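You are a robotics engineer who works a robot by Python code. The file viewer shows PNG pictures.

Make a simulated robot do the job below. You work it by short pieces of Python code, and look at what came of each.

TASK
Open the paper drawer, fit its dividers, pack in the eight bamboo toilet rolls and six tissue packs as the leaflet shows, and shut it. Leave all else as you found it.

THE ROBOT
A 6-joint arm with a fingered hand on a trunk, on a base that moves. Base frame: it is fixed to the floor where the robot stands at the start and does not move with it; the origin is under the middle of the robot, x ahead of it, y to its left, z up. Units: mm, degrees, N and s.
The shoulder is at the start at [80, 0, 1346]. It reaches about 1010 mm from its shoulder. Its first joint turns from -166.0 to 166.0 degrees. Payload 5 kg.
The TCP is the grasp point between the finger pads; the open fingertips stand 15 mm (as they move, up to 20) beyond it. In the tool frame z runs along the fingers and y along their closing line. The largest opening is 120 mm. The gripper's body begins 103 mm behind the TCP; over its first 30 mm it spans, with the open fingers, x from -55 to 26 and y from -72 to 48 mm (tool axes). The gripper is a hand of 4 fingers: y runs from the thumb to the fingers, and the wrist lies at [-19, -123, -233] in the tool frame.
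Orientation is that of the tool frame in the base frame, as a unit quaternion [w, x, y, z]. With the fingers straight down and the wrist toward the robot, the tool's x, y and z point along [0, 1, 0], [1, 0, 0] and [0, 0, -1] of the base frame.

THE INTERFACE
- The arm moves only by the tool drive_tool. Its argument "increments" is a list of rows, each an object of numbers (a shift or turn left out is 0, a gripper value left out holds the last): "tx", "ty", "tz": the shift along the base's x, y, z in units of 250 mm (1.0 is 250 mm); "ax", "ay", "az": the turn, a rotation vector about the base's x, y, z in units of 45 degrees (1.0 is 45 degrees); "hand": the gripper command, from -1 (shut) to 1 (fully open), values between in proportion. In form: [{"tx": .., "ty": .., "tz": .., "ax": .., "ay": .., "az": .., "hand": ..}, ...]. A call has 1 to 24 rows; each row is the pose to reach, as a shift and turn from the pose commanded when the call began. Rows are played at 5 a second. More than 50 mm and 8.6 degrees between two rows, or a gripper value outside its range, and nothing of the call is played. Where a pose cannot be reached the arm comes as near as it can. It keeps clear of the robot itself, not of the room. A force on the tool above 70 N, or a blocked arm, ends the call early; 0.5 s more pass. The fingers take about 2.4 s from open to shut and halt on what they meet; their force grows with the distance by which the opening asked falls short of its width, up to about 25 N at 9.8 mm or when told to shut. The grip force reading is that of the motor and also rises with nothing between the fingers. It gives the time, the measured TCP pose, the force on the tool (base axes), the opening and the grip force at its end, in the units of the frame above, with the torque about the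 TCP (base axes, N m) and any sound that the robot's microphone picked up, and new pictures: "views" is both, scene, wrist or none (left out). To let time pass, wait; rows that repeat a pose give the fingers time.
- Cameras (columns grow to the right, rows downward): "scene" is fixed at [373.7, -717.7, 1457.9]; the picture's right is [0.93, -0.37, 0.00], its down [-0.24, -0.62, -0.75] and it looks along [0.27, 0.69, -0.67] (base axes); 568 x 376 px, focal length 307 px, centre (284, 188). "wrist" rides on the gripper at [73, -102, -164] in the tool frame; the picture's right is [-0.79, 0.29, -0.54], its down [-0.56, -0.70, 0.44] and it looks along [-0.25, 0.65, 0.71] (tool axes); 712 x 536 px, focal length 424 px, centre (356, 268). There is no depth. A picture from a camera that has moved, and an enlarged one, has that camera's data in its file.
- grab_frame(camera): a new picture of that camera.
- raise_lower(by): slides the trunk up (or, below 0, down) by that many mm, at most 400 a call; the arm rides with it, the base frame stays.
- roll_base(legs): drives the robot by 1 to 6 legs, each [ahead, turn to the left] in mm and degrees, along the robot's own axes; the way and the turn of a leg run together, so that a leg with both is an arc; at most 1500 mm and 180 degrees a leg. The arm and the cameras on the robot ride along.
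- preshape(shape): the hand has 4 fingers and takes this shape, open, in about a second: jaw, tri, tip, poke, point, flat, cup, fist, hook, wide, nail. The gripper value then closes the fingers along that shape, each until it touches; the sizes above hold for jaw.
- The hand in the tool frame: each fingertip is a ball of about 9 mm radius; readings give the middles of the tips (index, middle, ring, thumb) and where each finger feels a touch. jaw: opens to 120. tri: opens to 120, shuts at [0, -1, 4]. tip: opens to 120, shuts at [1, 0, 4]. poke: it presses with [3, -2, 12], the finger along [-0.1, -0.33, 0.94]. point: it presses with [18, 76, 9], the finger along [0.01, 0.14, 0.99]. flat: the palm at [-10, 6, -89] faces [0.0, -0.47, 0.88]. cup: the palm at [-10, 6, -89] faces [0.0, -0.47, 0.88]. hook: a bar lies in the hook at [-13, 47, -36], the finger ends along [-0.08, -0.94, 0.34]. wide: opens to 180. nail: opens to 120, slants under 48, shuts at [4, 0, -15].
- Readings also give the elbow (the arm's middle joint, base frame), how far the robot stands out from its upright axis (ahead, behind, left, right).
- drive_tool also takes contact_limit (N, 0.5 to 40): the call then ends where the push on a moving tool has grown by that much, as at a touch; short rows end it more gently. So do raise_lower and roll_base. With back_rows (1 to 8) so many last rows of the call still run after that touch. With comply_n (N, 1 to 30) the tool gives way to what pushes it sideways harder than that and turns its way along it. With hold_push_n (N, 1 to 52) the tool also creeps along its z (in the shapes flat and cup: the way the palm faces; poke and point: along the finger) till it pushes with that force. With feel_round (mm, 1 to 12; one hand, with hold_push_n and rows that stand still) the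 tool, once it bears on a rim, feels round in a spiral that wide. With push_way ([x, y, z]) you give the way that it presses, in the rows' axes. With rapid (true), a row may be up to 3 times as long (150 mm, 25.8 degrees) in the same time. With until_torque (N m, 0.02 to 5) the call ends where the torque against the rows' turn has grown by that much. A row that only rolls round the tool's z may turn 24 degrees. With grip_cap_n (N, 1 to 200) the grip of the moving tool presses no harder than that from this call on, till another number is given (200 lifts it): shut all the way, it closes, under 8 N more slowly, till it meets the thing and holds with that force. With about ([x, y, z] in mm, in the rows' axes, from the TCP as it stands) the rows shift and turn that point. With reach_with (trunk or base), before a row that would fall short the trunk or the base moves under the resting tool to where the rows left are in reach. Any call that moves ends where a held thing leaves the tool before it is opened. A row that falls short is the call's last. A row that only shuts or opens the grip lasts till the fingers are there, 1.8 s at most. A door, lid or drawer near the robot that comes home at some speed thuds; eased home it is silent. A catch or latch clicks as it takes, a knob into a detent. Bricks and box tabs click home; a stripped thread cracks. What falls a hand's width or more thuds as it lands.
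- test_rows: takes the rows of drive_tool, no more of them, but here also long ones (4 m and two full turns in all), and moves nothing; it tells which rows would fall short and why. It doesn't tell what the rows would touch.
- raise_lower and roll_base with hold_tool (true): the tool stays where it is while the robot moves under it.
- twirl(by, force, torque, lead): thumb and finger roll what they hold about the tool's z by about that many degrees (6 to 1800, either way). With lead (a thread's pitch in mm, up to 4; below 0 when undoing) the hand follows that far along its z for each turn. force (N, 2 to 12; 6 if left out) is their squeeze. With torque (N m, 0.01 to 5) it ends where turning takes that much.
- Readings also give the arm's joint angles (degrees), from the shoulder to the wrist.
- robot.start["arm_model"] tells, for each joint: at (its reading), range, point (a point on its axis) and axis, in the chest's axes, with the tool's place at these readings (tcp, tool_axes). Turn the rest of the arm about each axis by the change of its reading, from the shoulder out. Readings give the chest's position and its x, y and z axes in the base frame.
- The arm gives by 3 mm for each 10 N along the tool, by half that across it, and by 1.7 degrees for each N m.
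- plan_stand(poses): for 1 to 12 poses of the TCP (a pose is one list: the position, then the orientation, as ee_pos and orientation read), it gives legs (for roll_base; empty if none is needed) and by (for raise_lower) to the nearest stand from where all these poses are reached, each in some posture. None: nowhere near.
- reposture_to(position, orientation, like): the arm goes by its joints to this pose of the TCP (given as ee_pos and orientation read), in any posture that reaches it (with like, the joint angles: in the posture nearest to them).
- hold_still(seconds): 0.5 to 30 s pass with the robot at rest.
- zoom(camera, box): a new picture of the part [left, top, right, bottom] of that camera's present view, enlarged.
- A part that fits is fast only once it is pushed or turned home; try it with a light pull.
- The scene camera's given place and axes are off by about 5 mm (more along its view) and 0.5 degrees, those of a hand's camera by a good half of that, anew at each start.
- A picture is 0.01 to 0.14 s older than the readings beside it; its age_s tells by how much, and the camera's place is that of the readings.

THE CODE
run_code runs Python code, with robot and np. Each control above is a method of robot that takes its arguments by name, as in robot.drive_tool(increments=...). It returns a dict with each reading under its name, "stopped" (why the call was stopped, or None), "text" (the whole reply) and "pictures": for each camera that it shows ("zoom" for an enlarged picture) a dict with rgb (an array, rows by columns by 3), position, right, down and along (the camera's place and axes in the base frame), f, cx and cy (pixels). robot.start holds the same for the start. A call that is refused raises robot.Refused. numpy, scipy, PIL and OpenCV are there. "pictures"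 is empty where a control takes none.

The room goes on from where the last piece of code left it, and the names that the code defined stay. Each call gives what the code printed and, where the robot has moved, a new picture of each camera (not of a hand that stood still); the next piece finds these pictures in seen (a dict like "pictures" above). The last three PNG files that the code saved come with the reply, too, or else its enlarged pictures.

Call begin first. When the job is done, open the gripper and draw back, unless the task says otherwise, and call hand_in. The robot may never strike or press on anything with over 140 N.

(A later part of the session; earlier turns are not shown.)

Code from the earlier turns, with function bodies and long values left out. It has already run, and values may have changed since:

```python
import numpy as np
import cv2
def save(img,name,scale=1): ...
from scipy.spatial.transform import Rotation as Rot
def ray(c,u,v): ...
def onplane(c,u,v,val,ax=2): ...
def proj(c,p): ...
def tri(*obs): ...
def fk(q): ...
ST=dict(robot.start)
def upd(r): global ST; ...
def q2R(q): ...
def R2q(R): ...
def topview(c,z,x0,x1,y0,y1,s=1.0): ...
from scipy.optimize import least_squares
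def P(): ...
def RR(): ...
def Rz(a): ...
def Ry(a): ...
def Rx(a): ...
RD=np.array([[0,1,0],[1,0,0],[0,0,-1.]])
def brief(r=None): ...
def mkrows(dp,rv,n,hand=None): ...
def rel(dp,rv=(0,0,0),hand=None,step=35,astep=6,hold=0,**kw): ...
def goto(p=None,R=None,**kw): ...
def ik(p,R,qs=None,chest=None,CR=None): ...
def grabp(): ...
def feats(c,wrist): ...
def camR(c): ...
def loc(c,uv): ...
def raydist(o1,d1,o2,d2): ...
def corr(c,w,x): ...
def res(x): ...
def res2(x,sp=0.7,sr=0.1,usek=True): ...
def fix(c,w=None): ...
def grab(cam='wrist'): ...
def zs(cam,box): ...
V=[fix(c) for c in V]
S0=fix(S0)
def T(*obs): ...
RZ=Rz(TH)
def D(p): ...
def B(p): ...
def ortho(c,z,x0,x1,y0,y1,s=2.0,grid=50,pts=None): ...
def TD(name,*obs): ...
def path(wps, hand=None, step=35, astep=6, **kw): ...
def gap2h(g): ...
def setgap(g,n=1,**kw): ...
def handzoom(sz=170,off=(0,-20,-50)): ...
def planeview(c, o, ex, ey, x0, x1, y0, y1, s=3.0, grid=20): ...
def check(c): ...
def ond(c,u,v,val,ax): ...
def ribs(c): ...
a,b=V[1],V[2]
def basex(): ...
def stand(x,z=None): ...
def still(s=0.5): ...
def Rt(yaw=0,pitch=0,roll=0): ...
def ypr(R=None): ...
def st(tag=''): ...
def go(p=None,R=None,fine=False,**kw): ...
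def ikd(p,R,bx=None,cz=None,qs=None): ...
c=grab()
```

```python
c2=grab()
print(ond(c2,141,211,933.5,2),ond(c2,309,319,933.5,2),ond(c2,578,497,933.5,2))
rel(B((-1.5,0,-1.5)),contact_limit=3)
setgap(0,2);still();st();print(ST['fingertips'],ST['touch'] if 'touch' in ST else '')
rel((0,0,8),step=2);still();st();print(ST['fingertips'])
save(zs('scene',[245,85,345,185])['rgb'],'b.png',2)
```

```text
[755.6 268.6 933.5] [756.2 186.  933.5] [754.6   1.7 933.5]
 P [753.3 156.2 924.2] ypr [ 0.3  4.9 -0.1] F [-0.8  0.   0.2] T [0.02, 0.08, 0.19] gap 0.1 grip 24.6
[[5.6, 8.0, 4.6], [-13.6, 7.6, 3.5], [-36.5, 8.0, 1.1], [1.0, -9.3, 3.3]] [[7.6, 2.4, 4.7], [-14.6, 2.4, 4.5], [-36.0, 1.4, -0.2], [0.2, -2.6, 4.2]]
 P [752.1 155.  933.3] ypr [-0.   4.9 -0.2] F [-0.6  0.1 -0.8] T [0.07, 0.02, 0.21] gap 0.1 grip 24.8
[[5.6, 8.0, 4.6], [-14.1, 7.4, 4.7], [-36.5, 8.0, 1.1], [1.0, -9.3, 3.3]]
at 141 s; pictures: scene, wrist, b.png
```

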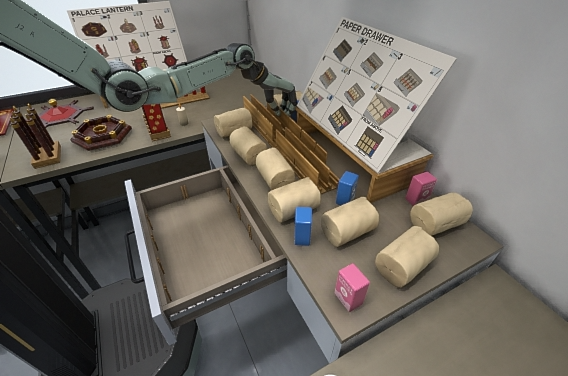

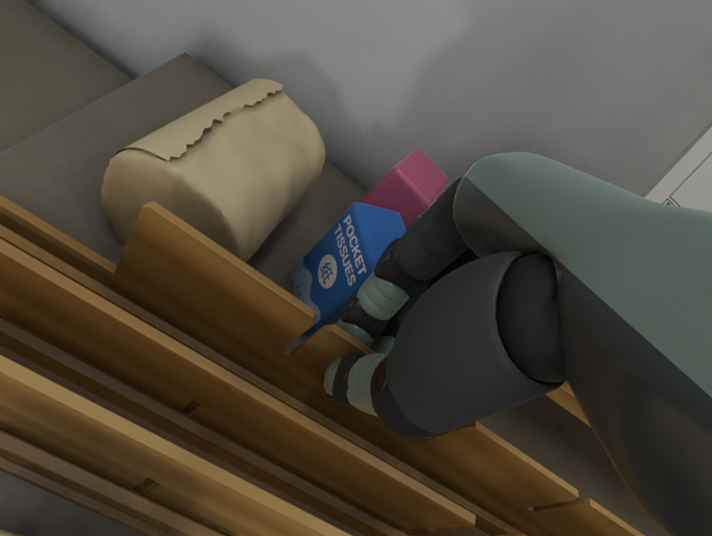

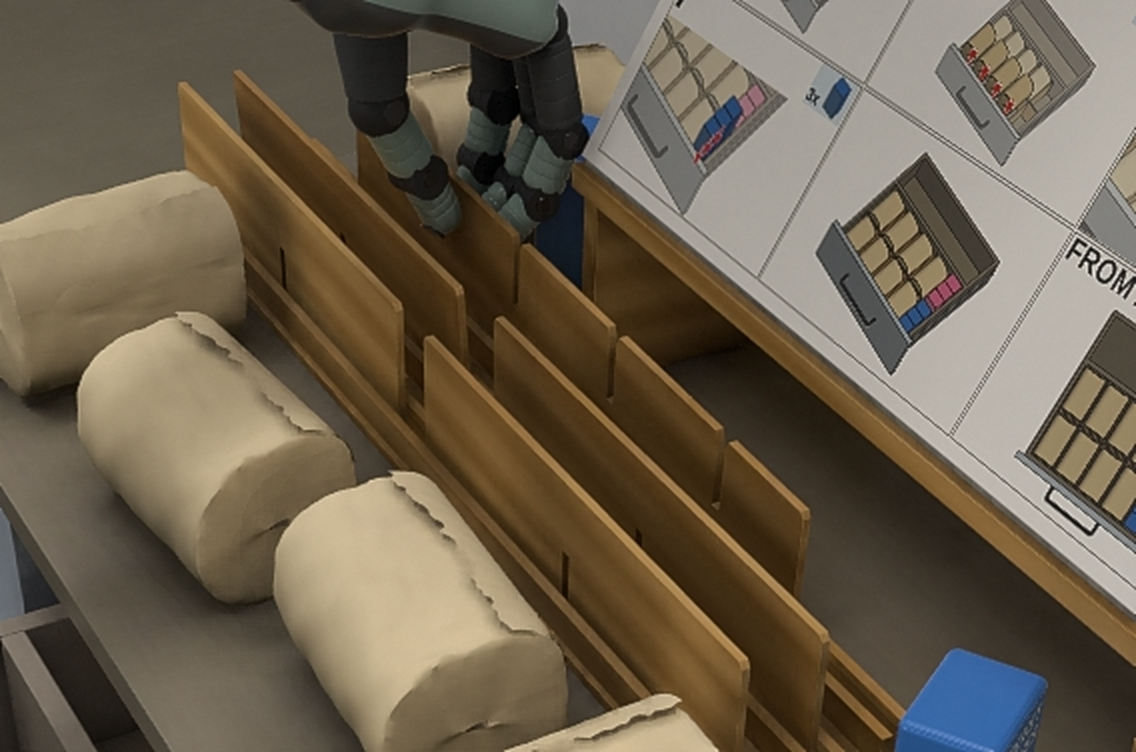

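```python
go((753.5,203,933),None,step=6,contact_limit=5);st()
go((753.5,203,924.5),None,step=2,contact_limit=3);st()
setgap(14,2);st()
c=zs('scene',[235,80,345,185])
save(planeview(c,B((754,0,0)),B((0,-1,0)),(0,0,-1),-400,200,-1000,-850,2.2,20),'b.png')
```

```text
P [754.9 203.  932. ] ypr [ 0.2  4.9 -0.1] F [-1.3 -1.1  0.2] T [0.03, 0.04, 0.2] gap 0.1 grip 24.9
 P [753.4 202.4 926.8] ypr [ 0.2  4.9 -0.1] F [-1.1  0.3  0.7] T [-0.02, -0.02, 0.15] gap 0.1 grip 25.1
 P [753.5 202.2 926.6] ypr [-0.   4.9 -0.1] F [-0.2  0.2 -0.1] T [-0.01, 0.01, 0.02] gap 15.3 grip 0.0
at 146 s; pictures: scene, wrist, b.png
```

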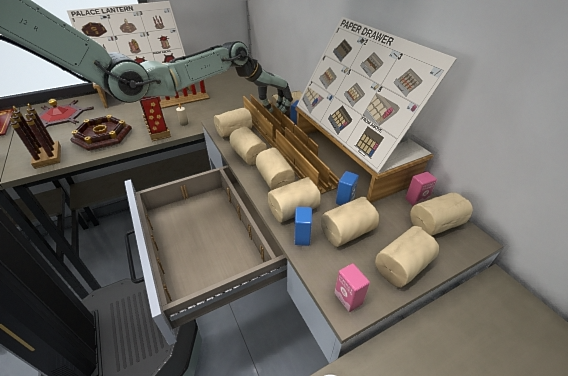

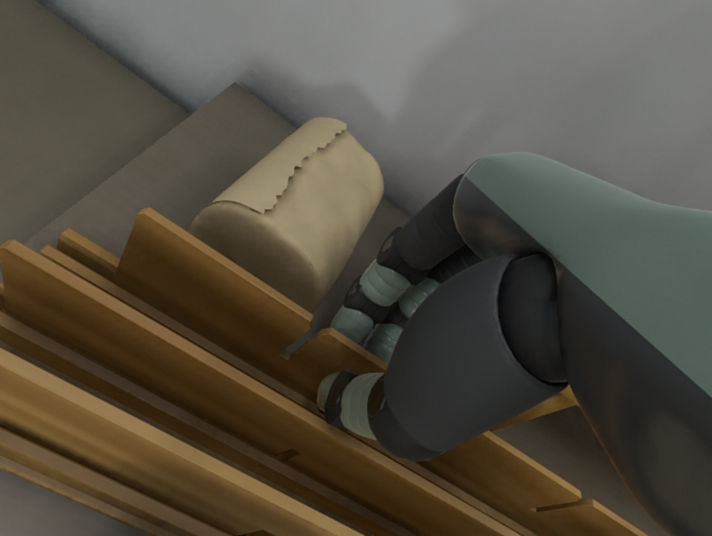

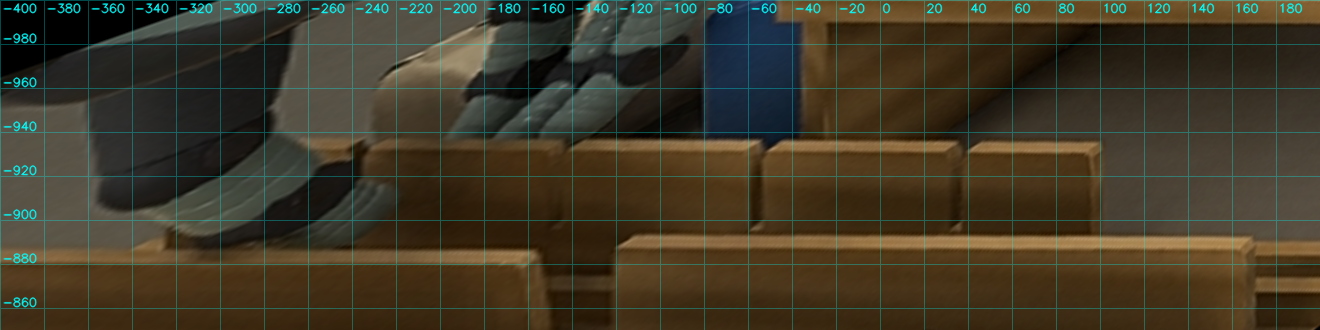

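```python
go((753.5,202,975),None,step=12)
go((660,190,1040),None)
r=upd(robot.preshape(shape='tri'));print(r['fingertips'])
r=setgap(14,2);print(r['finger_gap'],r['fingertips'])
go((754,166,975),Rt(0,5),fine=True,step=20);st()
save(handzoom(90,(0,0,-10))['rgb'],'b.png',1.5)
```

```text
[[11.4, 65.3, 5.0], [-11.2, 63.5, 5.8], [-34.1, -9.0, -62.2], [-0.5, -67.5, 3.3]]
13.8 [[10.9, 15.9, 4.9], [-12.0, 15.8, 5.5], [-32.3, -8.3, -65.6], [0.6, -17.7, 3.9]]
 P [754.4 165.2 975. ] ypr [0.1 5.1 0.4] F [-0.3 -0.1 -0.2] T [-0.0, -0.04, -0.01] gap 13.7 grip 0.0
at 157 s; pictures: scene, wrist, b.png
```

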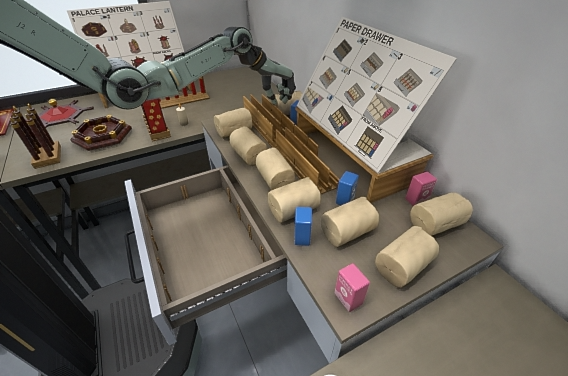

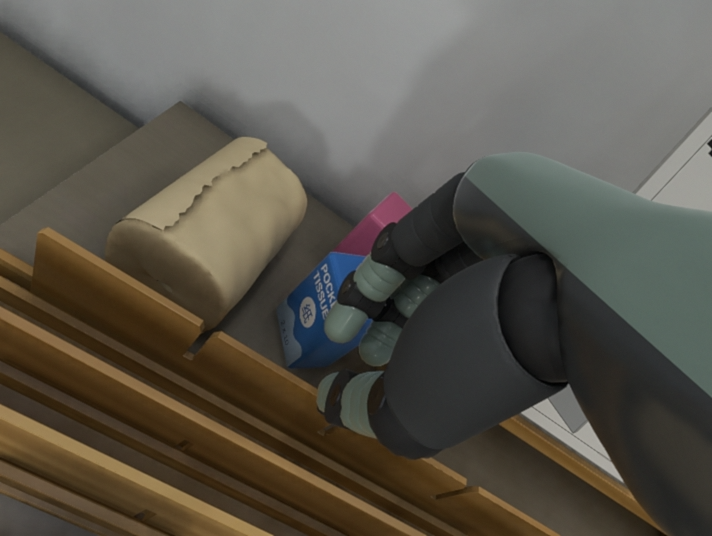

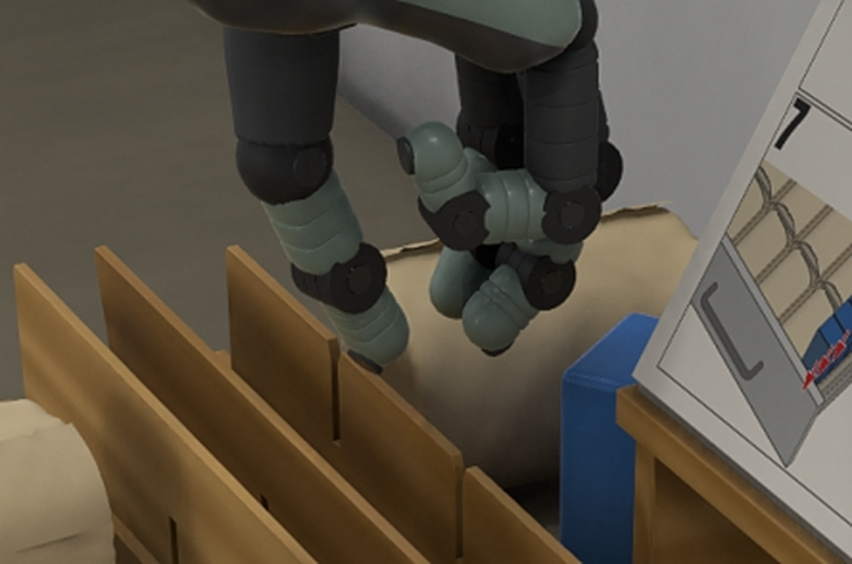

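```python
go((754.5,166,945),Rt(0,5),contact_limit=3,step=10)
r=go((754.5,166,925),Rt(0,5),contact_limit=2.5,step=4);st()
assert not r['stopped']
setgap(0,2);still();st();print(ST['fingertips'])
rel((0,0,7),step=2);still();st()
go((754,216,932),None,step=6,contact_limit=5);st()
go((754,216,925),None,step=2,contact_limit=3);st()
setgap(14,2);st()
c=zs('scene',[235,80,345,185])
save(planeview(c,B((754,0,0)),B((0,-1,0)),(0,0,-1),-400,200,-1000,-850,2.2,20),'b.png')
```

```text
P [755.4 165.9 925.1] ypr [-0.   4.9 -0.1] F [-0.6 -0.2  0.2] T [0.03, 0.04, 0.0] gap 13.7 grip 0.0
 P [755.1 166.  924.9] ypr [ 0.1  4.9 -0.3] F [-0.2  0.2  0.1] T [-0.03, -0.03, 0.04] gap 0.0 grip 24.9
[[10.4, 8.1, 4.1], [-12.2, 8.1, 4.8], [-32.5, -7.0, -74.7], [-0.1, -8.5, 2.6]]
 P [754.  164.6 931.5] ypr [-0.   4.7 -0.1] F [-0.5  0.1 -0.6] T [0.03, 0.03, 0.01] gap 0.0 grip 25.3
 P [754.9 217.5 932.9] ypr [-0.   5.2 -0.3] F [-0.5 -0.3  0. ] T [0.06, 0.03, 0.01] gap 0.0 grip 25.4
 P [754.6 216.1 925. ] ypr [-0.   5.2 -0.3] F [-0.5 -0.1 -0.4] T [0.0, 0.0, 0.01] gap 0.0 grip 25.1
 P [754.8 216.3 924.9] ypr [-0.   5.3 -0.2] F [-0.5 -0.  -0. ] T [-0.0, -0.02, 0.02] gap 15.4 grip 0.0
at 169 s; pictures: scene, wrist, b.png
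```

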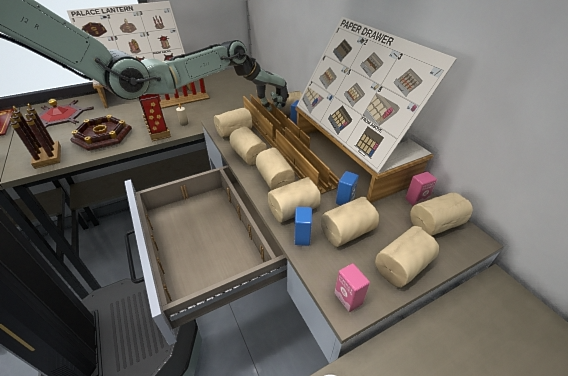

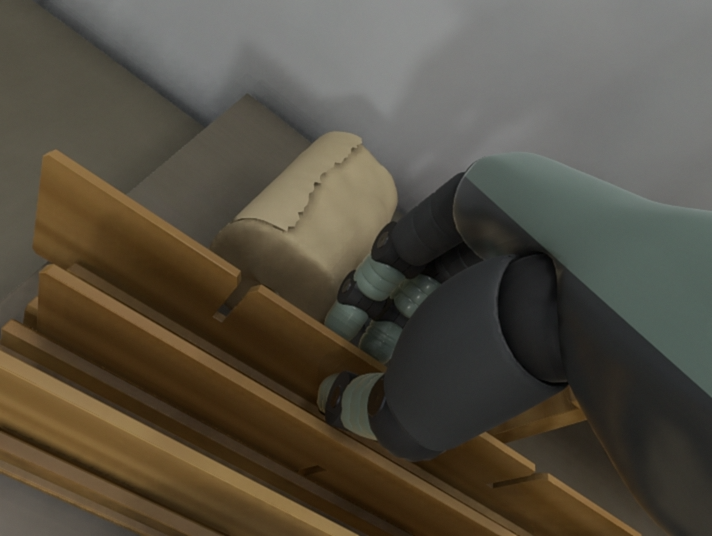

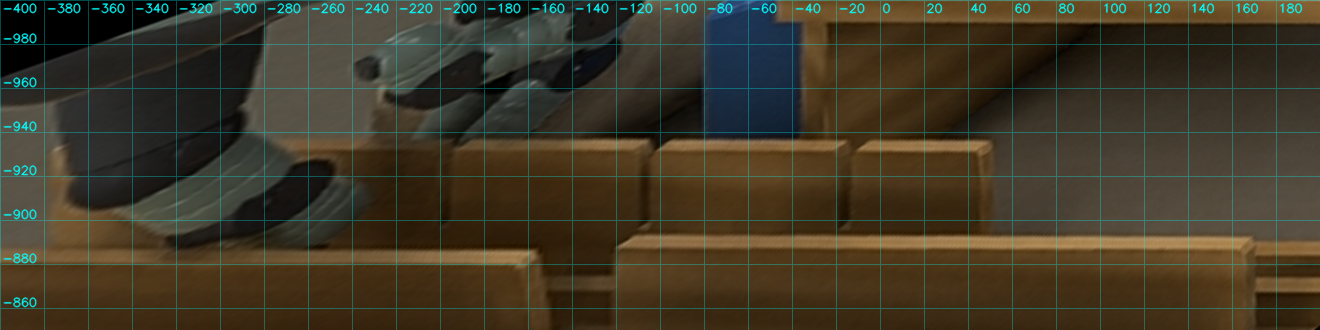

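```python
c=grab();print(ond(c,53,149,934,2),ond(c,253,279,934,2),ond(c,543,469,934,2))
go((754.5,216,950),None,step=8)
go((754.5,157,950),Rt(0,5),step=15,contact_limit=3)
r=go((754.5,157,924),Rt(0,5),contact_limit=2.5,step=4);st()
assert not r['stopped']
setgap(0,2);still();st();print(ST['fingertips'])
GP=D(P())
r=rel((0,0,30),step=4,contact_limit=5);still();st()
r=rel((0,0,70),step=8,contact_limit=5);still();st()
save(zs('scene',[220,50,360,190])['rgb'],'b.png',2)
```

```text
[754.6 365.6 934. ] [754.9 277.3 934. ] [754.7  94.5 934. ]
 P [753.5 157.1 924.3] ypr [-0.   4.9  0.1] F [-0.1 -0.3 -0.4] T [0.01, -0.01, -0.02] gap 15.4 grip 0.0
 P [753.2 156.9 924.1] ypr [-0.   4.7 -0.1] F [-0.4  0.3  0.1] T [-0.05, -0.0, 0.08] gap 0.1 grip 25.0
[[11.3, 8.3, 4.0], [-8.9, 7.1, 4.9], [-32.4, -6.8, -75.1], [1.4, -9.7, 3.1]]
 P [752.8 156.1 954.7] ypr [-0.   4.8 -0. ] F [ 0.2 -0.1 -0.8] T [0.02, 0.03, 0.0] gap 0.1 grip 25.4
 P [ 754.5  156.1 1024.7] ypr [ 0.1  4.8 -0. ] F [ 0.1 -0.1 -1.1] T [0.0, 0.0, 0.0] gap 0.1 grip 24.5
at 183 s; pictures: scene, wrist, b.png
```

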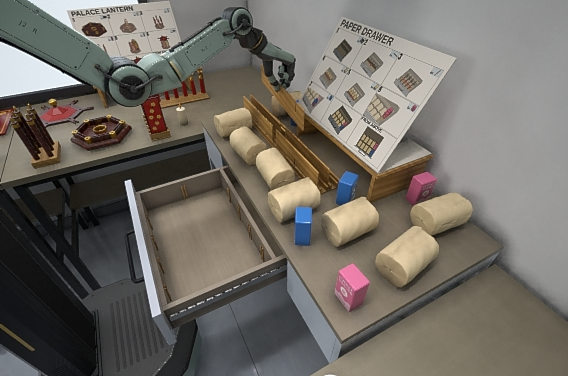

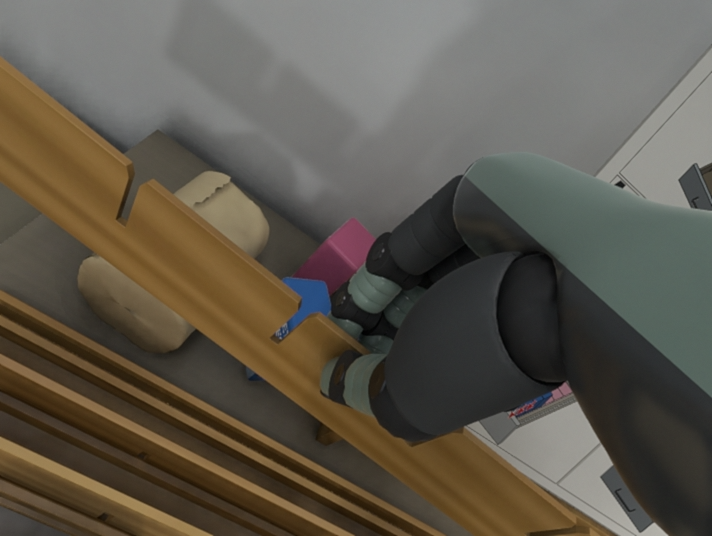

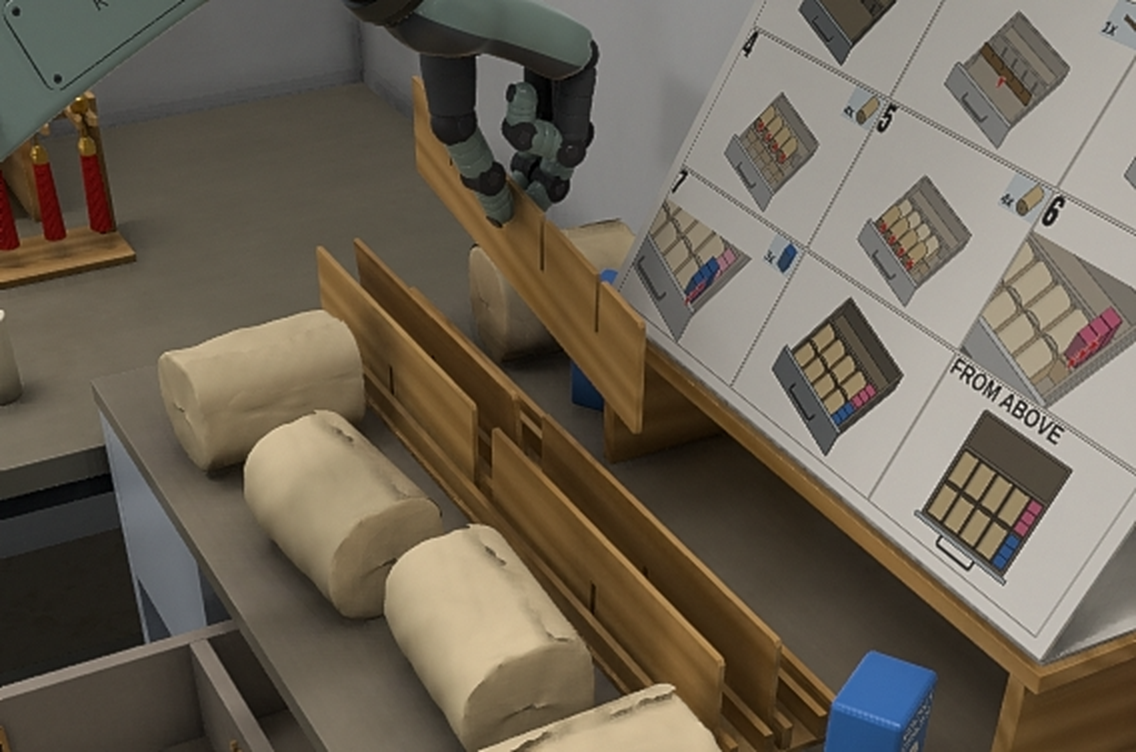

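```python
go((700,150,1045),None,step=12)
go((560,-60,1045),None,step=20)
stand(-210,1500)
go((350,-115,1030),Rt(4,5),step=20)
go((350,-115,900),Rt(4,5),step=15,fine=True);st()
cw=grab();cs=zs('scene',[150,140,300,300])
save(cs['rgb'],'b.png',2.4);save(cw['rgb'],'a.png',2)
```

```text
P [ 351.2 -114.8  901.3] ypr [ 4.2  4.8 -0.2] F [ 0.1  0.  -0.8] T [-0.01, -0.02, 0.03] gap 0.1 grip 25.0
at 196 s; pictures: scene, wrist, b.png, a.png
```

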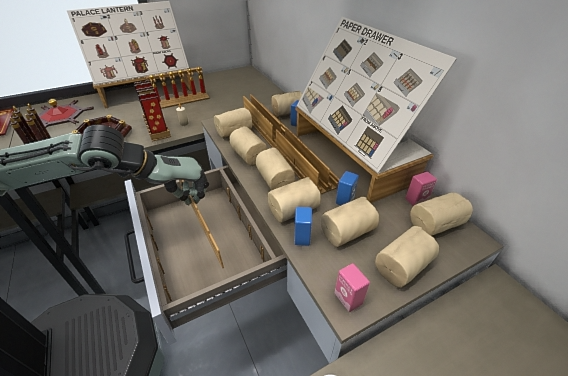

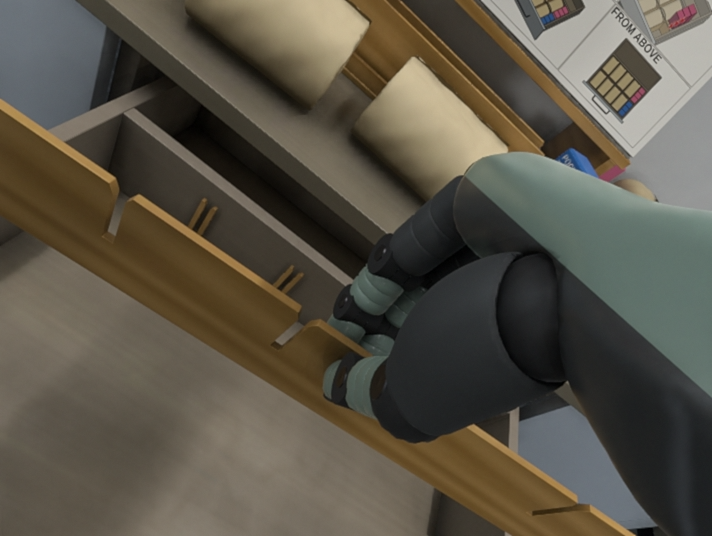

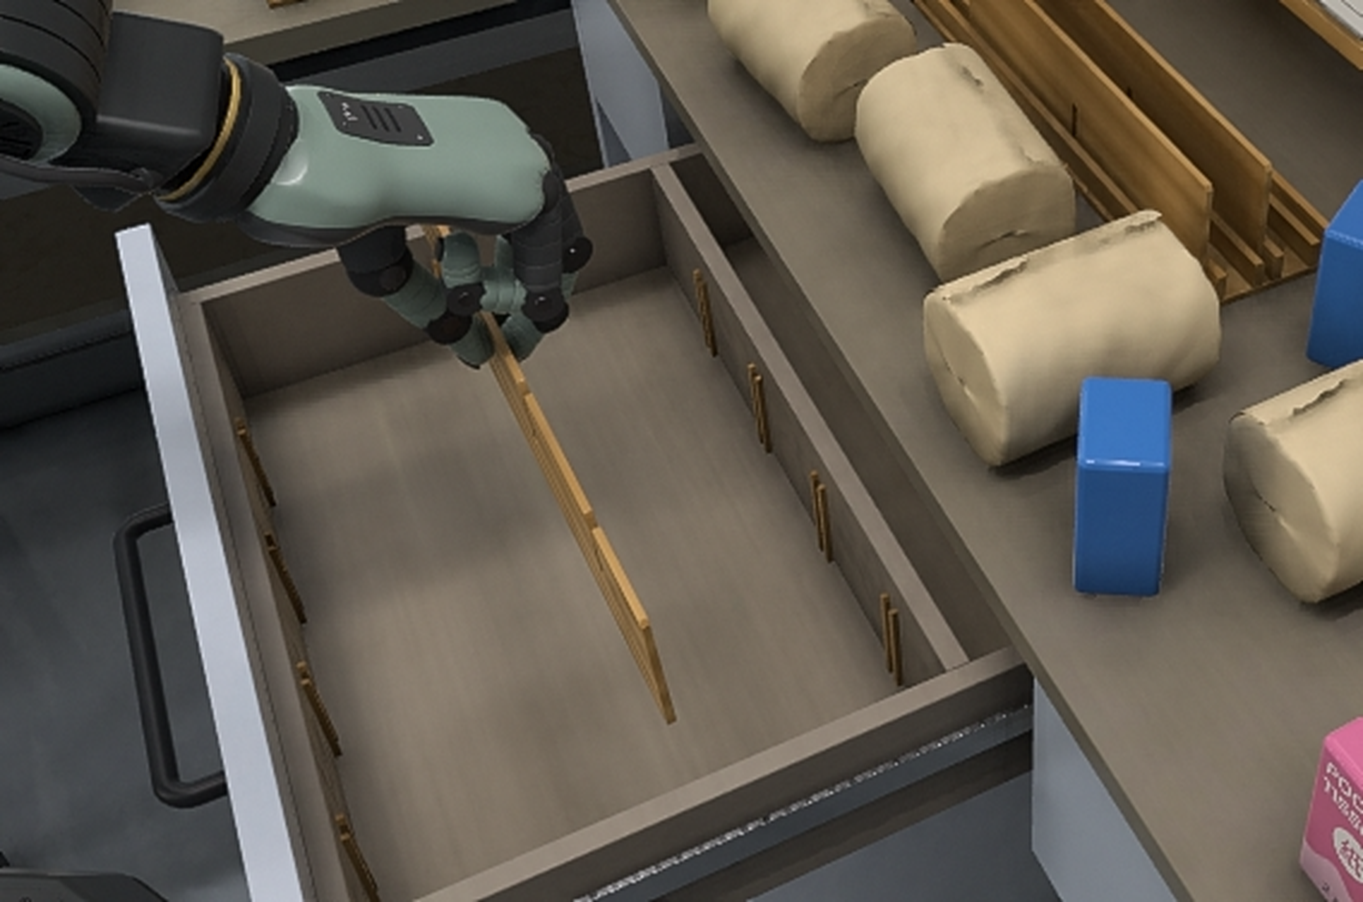

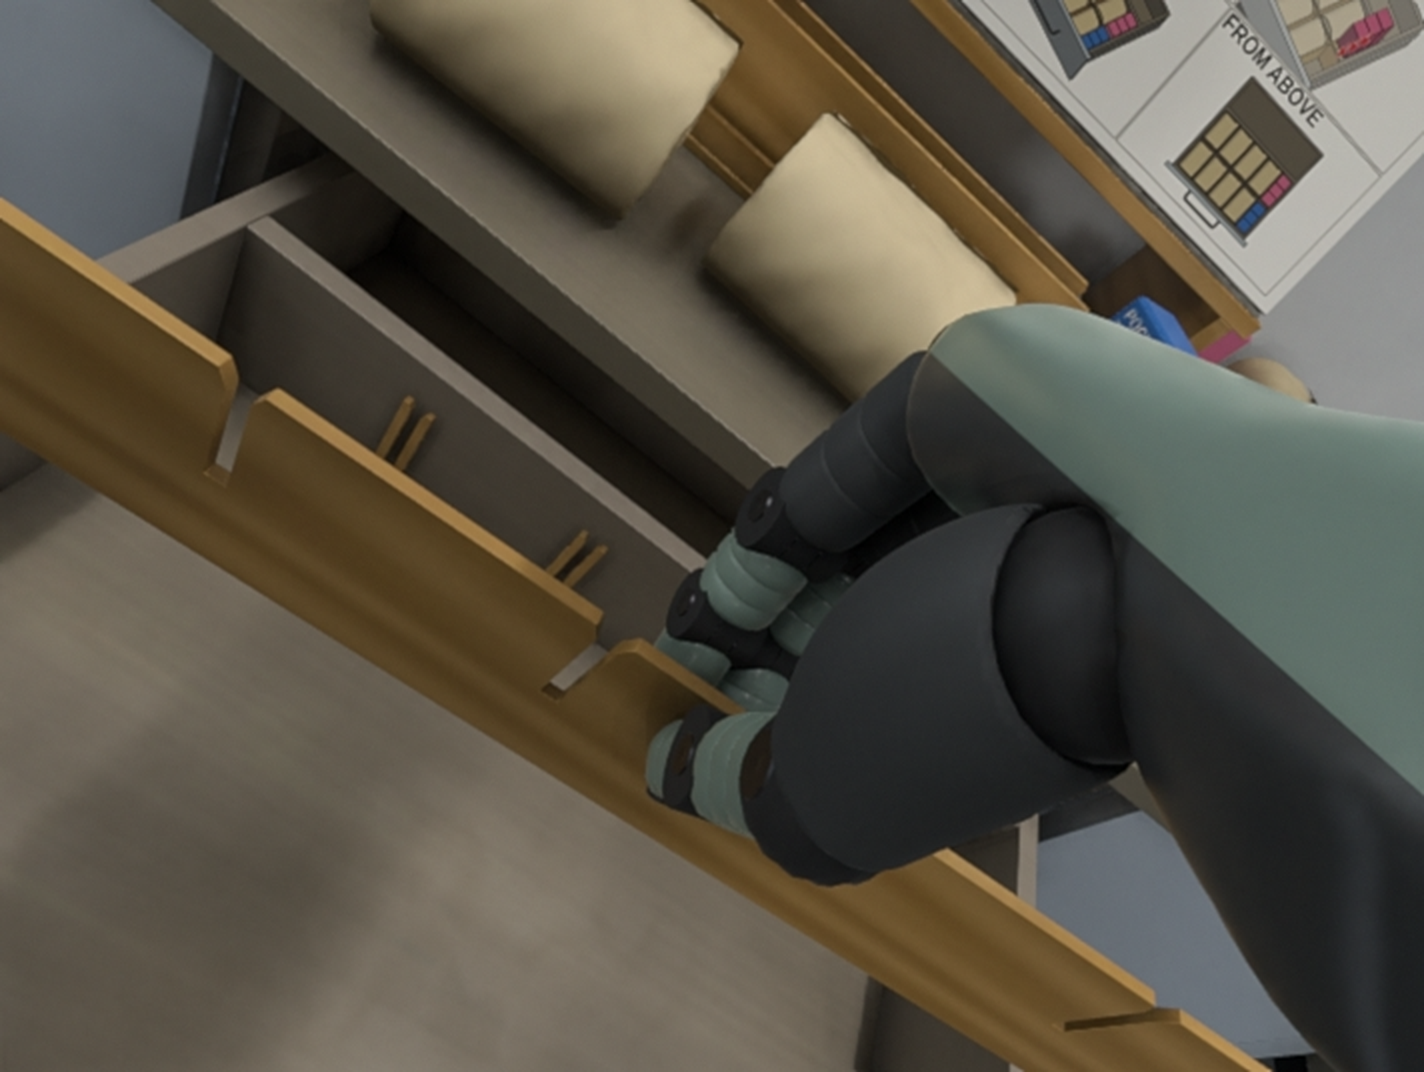

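```python
def pose_pts(x,L): return (np.array(L,float)@Rot.from_euler('ZYX',x[3:6],degrees=True).as_matrix().T+x[:3])@RZ.T
def fitpose(x0,pts=(),lines=(),w=None):
    # pts: (cam,u,v,local); lines: (cam,u,v,localA,localB); residuals in mm
    def f(x):
        out=[]
        for c,u,v,L in pts:
            o,d=ray(c,u,v);q=pose_pts(x,L)-o;out+=list(q-d*(q@d))
        for c,u,v,A,Bq in lines:
            o,d=ray(c,u,v);a,b=pose_pts(x,[A,Bq]);n=np.cross(d,b-a);out.append(n@(a-o)/np.linalg.norm(n))
        if w is not None: out+=list((x-x0)*w)
        return np.array(out)
    s=least_squares(f,np.array(x0,float),loss='soft_l1',f_scale=0.5)
    return s.x,s.fun
SL=[122.2,32,-58.3,-148.5]
pts=[(cw,232/2,357/2,(2,SL[0]+4.8,0)),(cw,279/2,390/2,(2,SL[0]-4.8,0)),(cw,601/2,612/2,(2,SL[1]+4.8,0)),(cw,641/2,639/2,(2,SL[1]-4.8,0)),(cw,1153/2,994/2,(2,SL[3]+4.8,0)),(cw,1182/2,1011/2,(2,SL[3]-4.8,0)),
 (cw,214/2,479.5/2,(-2,SL[0],-35)),(cw,548.5/2,693.5/2,(-2,SL[1],-35))]
ln=[(cw,0,216,(-2,0,-70),(-2,1,-70)),(cw,511,536,(-2,0,-70),(-2,1,-70))]
sp=[(cs,645/2.4,625/2.4,(0,-209,0)),(cs,673/2.4,721/2.4,(0,-209,-70)),(cs,595/2.4,526/2.4,(0,SL[3],0)),(cs,526/2.4,394/2.4,(0,SL[2],0))]
x0=[351,-115,911,0,0,0]
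for pp in (pts,pts+sp):
    x,e=fitpose(x0,pp,ln);print(np.round(x,2).tolist(),np.round(e,1))
for L in [(0,209,-70),(0,-209,-70)]: print(D(pose_pts(x,L)))
print([ (D(onplane(cs,u/2.4,v/2.4,787))) for u,v in [(700,271),(755,367),(818,477),(890,602),(241,425),(270,538),(303,665),(343,822)]])
```

```text
[348.11, -114.56, 912.16, 2.02, -1.8, -0.63] [-0.  -0.2 -0.1 -0.2  0.6  0.1  0.1 -0.6  0.1 -0.   0.6 -0.1  0.2 -0.3  0.6  0.1  0.3 -0.4  0.2 -0.   0.1 -0.5 -0.4 -0.3  0.2 -0.1]
[348.27, -114.69, 912.02, 2.15, -1.86, -0.54] [-0.1 -0.3 -0.2 -0.2  0.5  0.1  0.1 -0.7  0.1 -0.   0.5 -0.1  0.5 -0.   0.5  0.3  0.6 -0.5  0.1 -0.1  0.  -0.4 -0.4 -0.2 -0.3 -0.6 -0.5 -0.1 -3.  -2.1 -0.6
  0.6  0.6  0.2  0.9  1.   0.1  0.3]
[342.8  93.6 840.1]
[ 358.3 -324.1  844. ]
[array([482. ,  11.4, 787. ]), array([481.5, -80. , 787. ]), array([ 481. , -172.1,  787. ]), array([ 480.7, -263.5,  787. ]), array([220.3,   7.2, 787. ]), array([220.5, -81.5, 787. ]), array([ 220.8, -168.7,  787. ]), array([ 220.9, -261.5,  787. ])]
at 196 s; pictures: none, as the robot has not moved
```

```python
def sethold(x):
    global HP,HR
    Ro=RZ@Rot.from_euler('ZYX',x[3:6],degrees=True).as_matrix();HP=RR().T@(B(x[:3])-P());HR=RR().T@Ro
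def objpose():
    return np.r_[D(P()+RR()@HP),Rot.from_matrix(RZ.T@RR()@HR).as_euler('ZYX',degrees=True)]
def toolfor(x):
    Ro=RZ@Rot.from_euler('ZYX',x[3:6],degrees=True).as_matrix();R=Ro@HR.T;return D(B(x[:3])-R@HP),R
def goobj(x,**kw):
    p,R=toolfor(np.array(x,float));return go(p,R,**kw)
def zat(cam,c,p,half):
    uv=proj(c,B(p));W,H=(568,376) if cam=='scene' else (712,536)
    hw,hh=half*W/H,half
    u=np.clip(uv[0],hw,W-hw);v=np.clip(uv[1],hh,H-hh)
    return zs(cam,[u-hw,v-hh,u+hw,v+hh])
def draw(c,segs,s=2,col=(0,255,255)):
    im=cv2.resize(c['rgb'],None,fx=s,fy=s,interpolation=cv2.INTER_CUBIC);ov=im.copy()
    for a,b in segs:
        pa,pb=[tuple(np.round((proj(c,p)*s-0.5)*16).astype(int).tolist()) for p in (a,b)]
        cv2.line(ov,pa,pb,col,1,cv2.LINE_AA,4)
    return cv2.addWeighted(im,0.4,ov,0.6,0)
def boxsegs(x,lo,hi):
    import itertools
    C=list(itertools.product(*zip(lo,hi)));out=[]
    for a in C:
        for b in C:
            if a<b and sum(i!=j for i,j in zip(a,b))==1: out.append(pose_pts(x,[a,b]))
    return out
x,e=fitpose(x0,pts,ln);sethold(x)
goobj([350.5,-115,882,0,0,0],fine=True,step=8);st();print(objpose())
cw=grab()
a=zat('scene',S0,(350,-325,815),30);b=zat('scene',S0,(350,94,815),30)
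segs=boxsegs(objpose(),(-2,-209,-70),(2,209,0))
save(np.hstack([a['rgb'],b['rgb']]),'a.png',1.3)
save(np.hstack([draw(a,segs,1.3),draw(b,segs,1.3)]),'b.png')
save(draw(cw,segs,1.6),'c.png')
```

```text
P [ 353.8 -116.4  870.7] ypr [2.  2.8 0.3] F [-0.3  0.3 -0.7] T [-0.02, -0.02, -0.01] gap 0.1 grip 25.1
[ 351.2 -116.1  881.7   -0.2    0.2   -0.2]
at 199 s; pictures: scene, wrist, a.png, b.png, c.png
```

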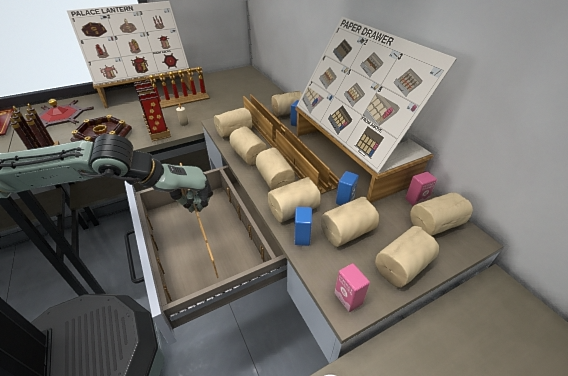

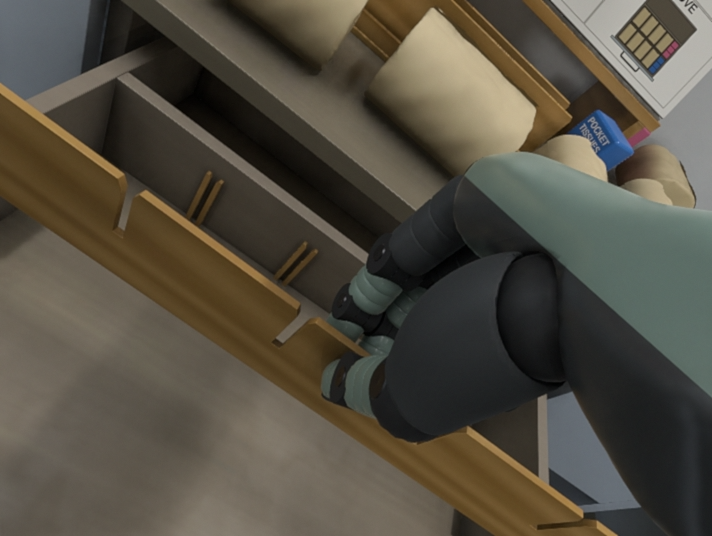

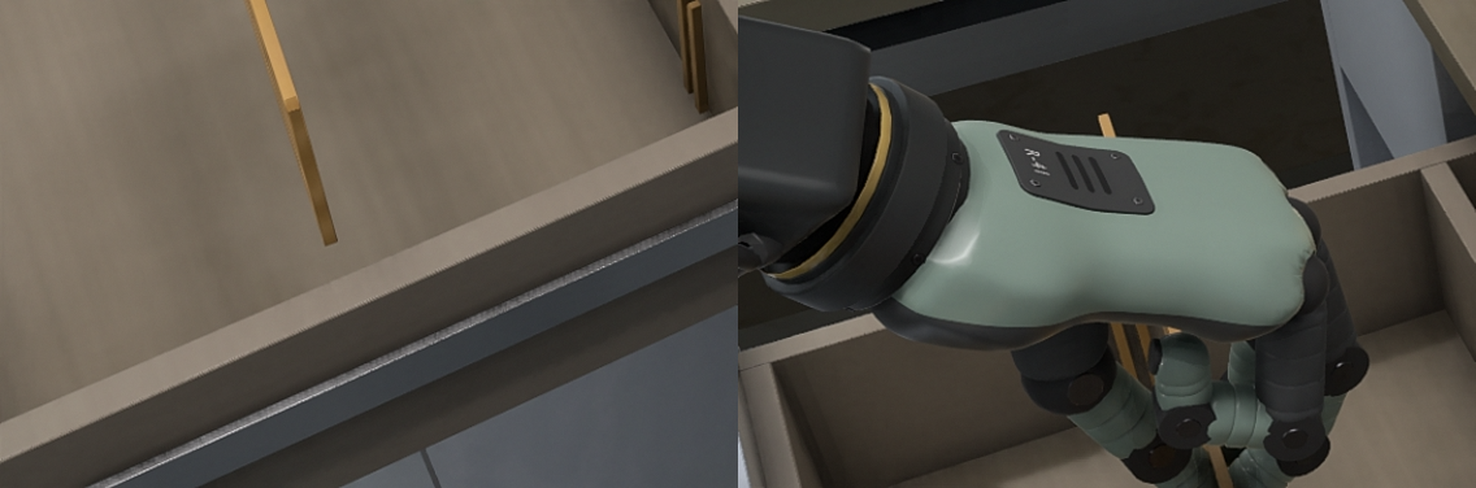

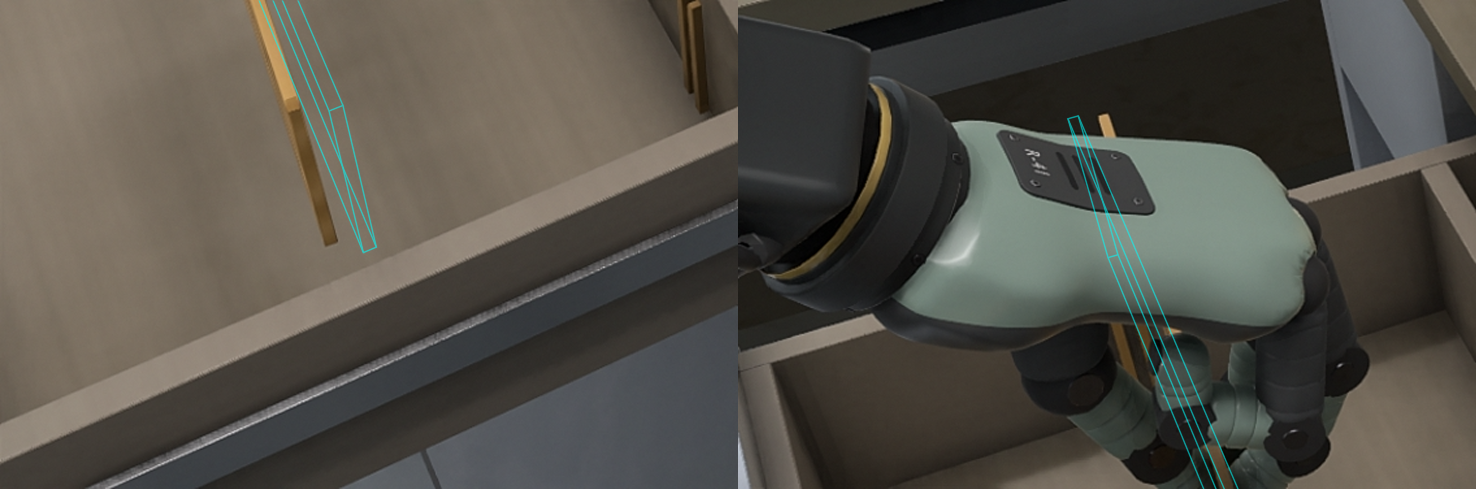

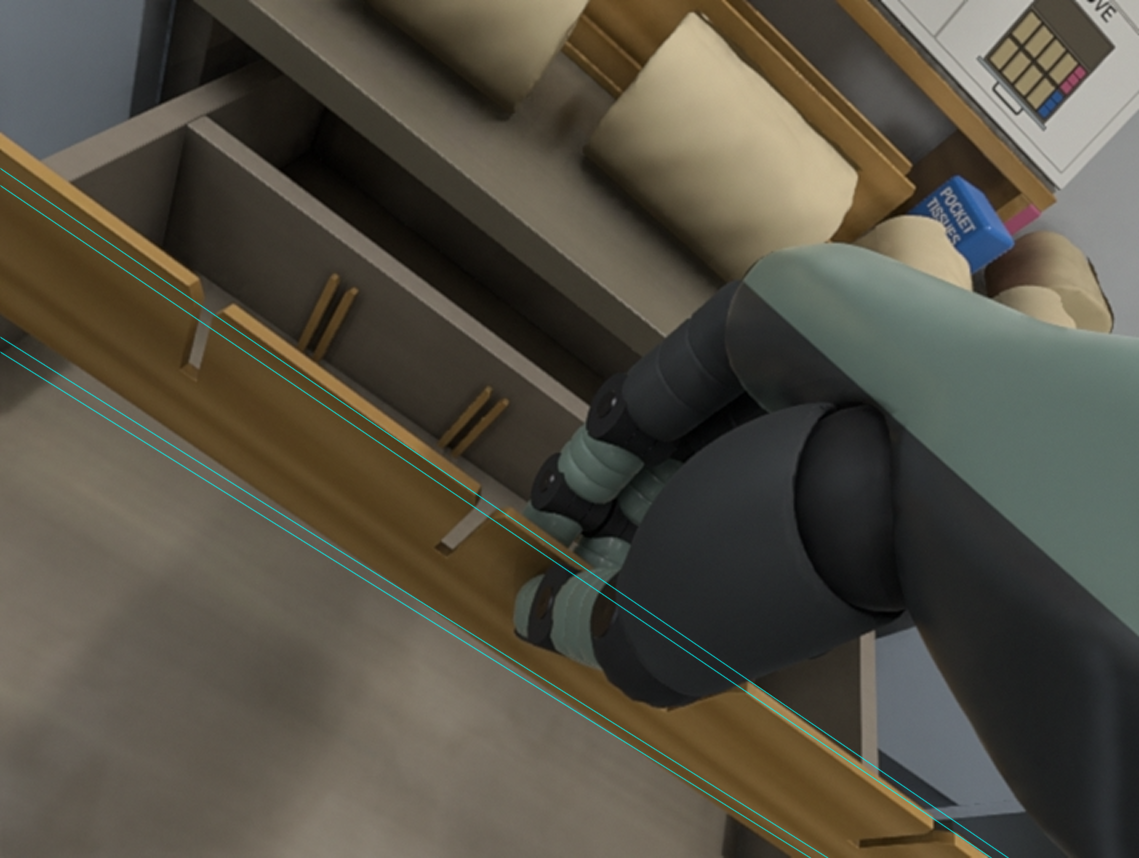

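```python
def orange(c,thr=0.42):
    im=c['rgb'].astype(float);return (im[...,0]-im[...,2])/(im[...,0]+8)
def endx(z=882):
    a=zat('scene',S0,(350,-325,815),30);m=orange(a)>0.42;m[:,480:]=0
    v,u=np.nonzero(m);k=v>v.max()-4
    return ond(a,u[k].mean()+.5,v.max(),z-70,2)
for i in range(12):
    r=still(0.5);print(r['clock'],endx(),r['fingertips'],r['touch'])
```

```text
199.1 [ 340.4 -317.7  812. ] [[11.0, 7.4, 3.7], [-9.9, 4.6, 3.7], [-32.8, -5.1, -78.1], [0.3, -10.7, 3.0]] [[11.6, 0.7, 3.3], [-9.1, -0.7, 3.1], None, [0.1, -4.3, 3.9]]
199.6 [ 340.4 -317.7  812. ] [[11.0, 7.4, 3.7], [-9.9, 4.6, 3.7], [-32.8, -5.1, -78.1], [0.3, -10.7, 3.0]] [[11.8, 0.9, 3.7], [-9.0, -0.7, 3.1], None, [0.2, -4.1, 4.3]]
200.2 [ 340.4 -317.7  812. ] [[11.0, 7.4, 3.7], [-9.9, 4.6, 3.7], [-32.8, -5.1, -78.1], [0.3, -10.7, 3.0]] [[11.5, 1.1, 4.3], [-8.7, -1.6, 3.1], None, [-0.3, -3.6, 4.4]]
200.7 [ 340.4 -317.7  812. ] [[11.0, 7.4, 3.7], [-9.9, 4.6, 3.7], [-32.8, -5.1, -78.1], [0.3, -10.7, 3.0]] [[12.4, 0.7, 3.8], [-8.7, -0.1, 3.0], None, [-0.1, -4.2, 3.8]]
201.2 [ 340.4 -317.7  812. ] [[11.6, 6.7, 4.0], [-12.3, 5.3, 4.0], [-32.8, -5.1, -78.1], [0.3, -10.9, 2.8]] [[12.3, 1.0, 3.7], [-11.2, -1.1, 3.5], None, [0.3, -3.4, 3.3]]
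201.7 [ 328.3 -316.3  812. ] [[11.7, 7.7, 4.2], [-9.4, 4.5, 2.8], [-32.8, -5.1, -78.1], [2.0, -11.3, 3.8]] [[12.4, 1.5, 4.9], [-8.8, -0.8, 3.0], None, [1.4, -4.9, 4.3]]
202.2 [ 332.3 -317.9  812. ] [[11.7, 8.3, 3.6], [-10.4, 4.5, 3.3], [-32.8, -5.1, -78.1], [2.0, -11.3, 3.8]] [[12.6, 2.4, 4.1], [-9.6, -1.4, 3.5], None, [1.3, -3.3, 4.0]]
202.7 [ 334.  -318.3  812. ] [[11.7, 8.3, 3.6], [-13.6, 4.8, 3.0], [-32.8, -5.1, -78.1], [1.0, -10.3, 3.4]] [[13.2, 1.4, 3.4], [-13.7, -1.1, 3.2], None, [0.1, -4.0, 3.7]]
203.2 [ 328.1 -317.7  812. ] [[11.1, 8.5, 4.5], [-11.5, 4.1, 3.5], [-32.8, -5.1, -78.1], [2.0, -9.4, 3.0]] [[11.8, 3.2, 3.4], [-10.9, -0.8, 3.8], None, [-0.4, -3.0, 3.7]]
203.7 [ 334.  -318.8  812. ] [[12.2, 7.6, 4.1], [-11.5, 4.1, 3.5], [-32.8, -5.1, -78.1], [0.5, -9.9, 3.4]] [[12.6, 1.5, 3.9], [-11.4, -0.9, 4.2], None, [0.4, -3.5, 3.9]]
204.2 [ 335.5 -318.6  812. ] [[12.2, 7.6, 4.1], [-10.3, 5.6, 4.3], [-32.8, -5.1, -78.1], [0.5, -9.9, 3.4]] [[12.3, 1.7, 3.3], [-9.1, -1.4, 4.0], None, [0.3, -3.3, 4.3]]
204.7 [ 341.3 -319.2  812. ] [[12.2, 7.6, 4.1], [-7.7, 6.3, 4.0], [-32.8, -5.1, -78.1], [0.5, -9.9, 3.4]] [[13.0, 1.6, 3.7], [-8.0, -0.3, 3.2], None, [-0.3, -2.8, 4.0]]
at 205 s; pictures: scene, wrist, 234_zoom.png, 236_zoom.png, 238_zoom.png
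```

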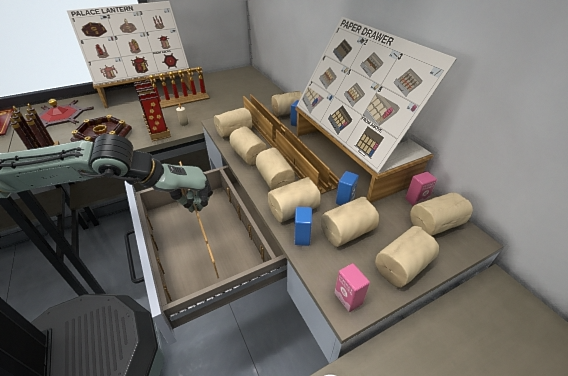

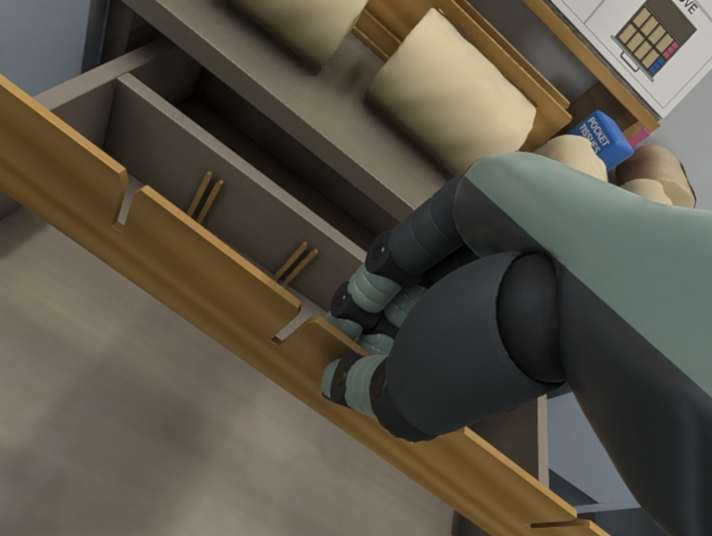

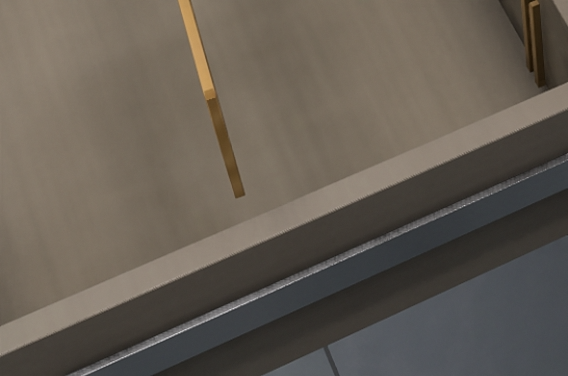

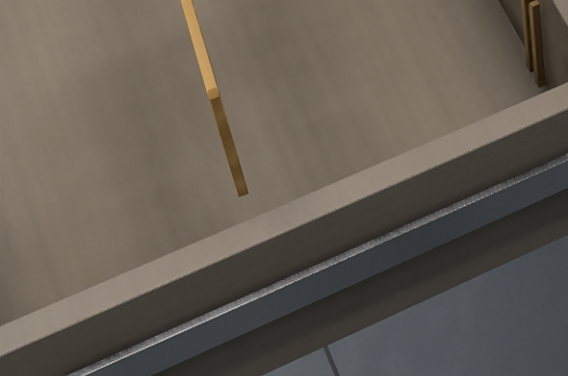

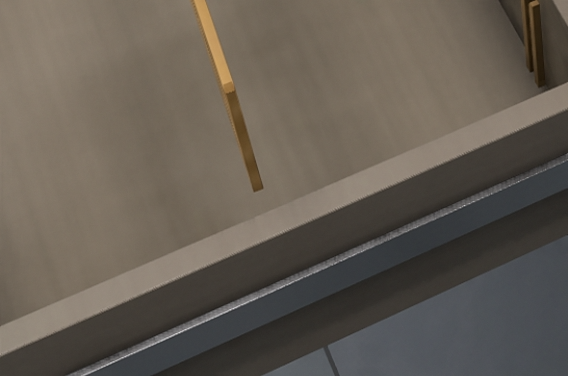

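```python
r=setgap(0,3,grip_cap_n=10);st()
for i in range(10):
    r=still(0.6);print(r['clock'],endx(),r['grip_force'],r['fingertips'])
save(grab()['rgb'],'a.png')
```

```text
P [ 353.8 -116.5  870.7] ypr [2.  2.8 0.3] F [-0.  -0.1 -0.9] T [0.02, -0.0, 0.0] gap 0.0 grip 10.7
206.4 [ 338.  -319.9  812. ] 10.0 [[10.7, 8.5, 4.6], [-12.5, 5.6, 3.4], [-32.8, -5.1, -78.1], [-1.1, -11.4, 4.1]]
207.0 [ 338.1 -320.   812. ] 9.8 [[10.7, 8.5, 4.6], [-12.5, 5.6, 3.4], [-32.8, -5.1, -78.1], [-1.1, -11.4, 4.1]]
207.6 [ 338.  -319.9  812. ] 10.2 [[10.7, 8.5, 4.6], [-12.5, 5.6, 3.4], [-32.8, -5.1, -78.1], [-1.1, -11.4, 4.1]]
208.2 [ 340. -321.  812.] 10.0 [[10.7, 8.5, 4.6], [-12.5, 5.6, 3.4], [-32.8, -5.1, -78.1], [-1.1, -11.4, 4.1]]
208.8 [ 339.9 -320.9  812. ] 9.6 [[10.7, 8.5, 4.6], [-12.5, 5.6, 3.4], [-32.8, -5.1, -78.1], [-1.1, -11.4, 4.1]]
209.4 [ 339.9 -320.9  812. ] 10.0 [[10.7, 8.5, 4.6], [-12.5, 5.6, 3.4], [-32.8, -5.1, -78.1], [-1.1, -11.4, 4.1]]
210.0 [ 339.6 -320.7  812. ] 10.0 [[10.7, 8.5, 4.6], [-12.5, 5.6, 3.4], [-32.8, -5.1, -78.1], [-1.1, -11.4, 4.1]]
210.6 [ 339.6 -320.7  812. ] 10.4 [[10.7, 8.5, 4.6], [-12.5, 5.6, 3.4], [-32.8, -5.1, -78.1], [-1.1, -11.4, 4.1]]
211.2 [ 339.6 -320.7  812. ] 10.4 [[10.7, 8.5, 4.6], [-12.5, 5.6, 3.4], [-32.8, -5.1, -78.1], [-1.1, -11.4, 4.1]]
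211.8 [ 339.9 -320.9  812. ] 10.1 [[10.7, 8.0, 3.9], [-12.5, 5.6, 3.4], [-32.8, -5.1, -78.1], [-1.1, -11.4, 4.1]]
at 212 s; pictures: scene, wrist, a.png
```

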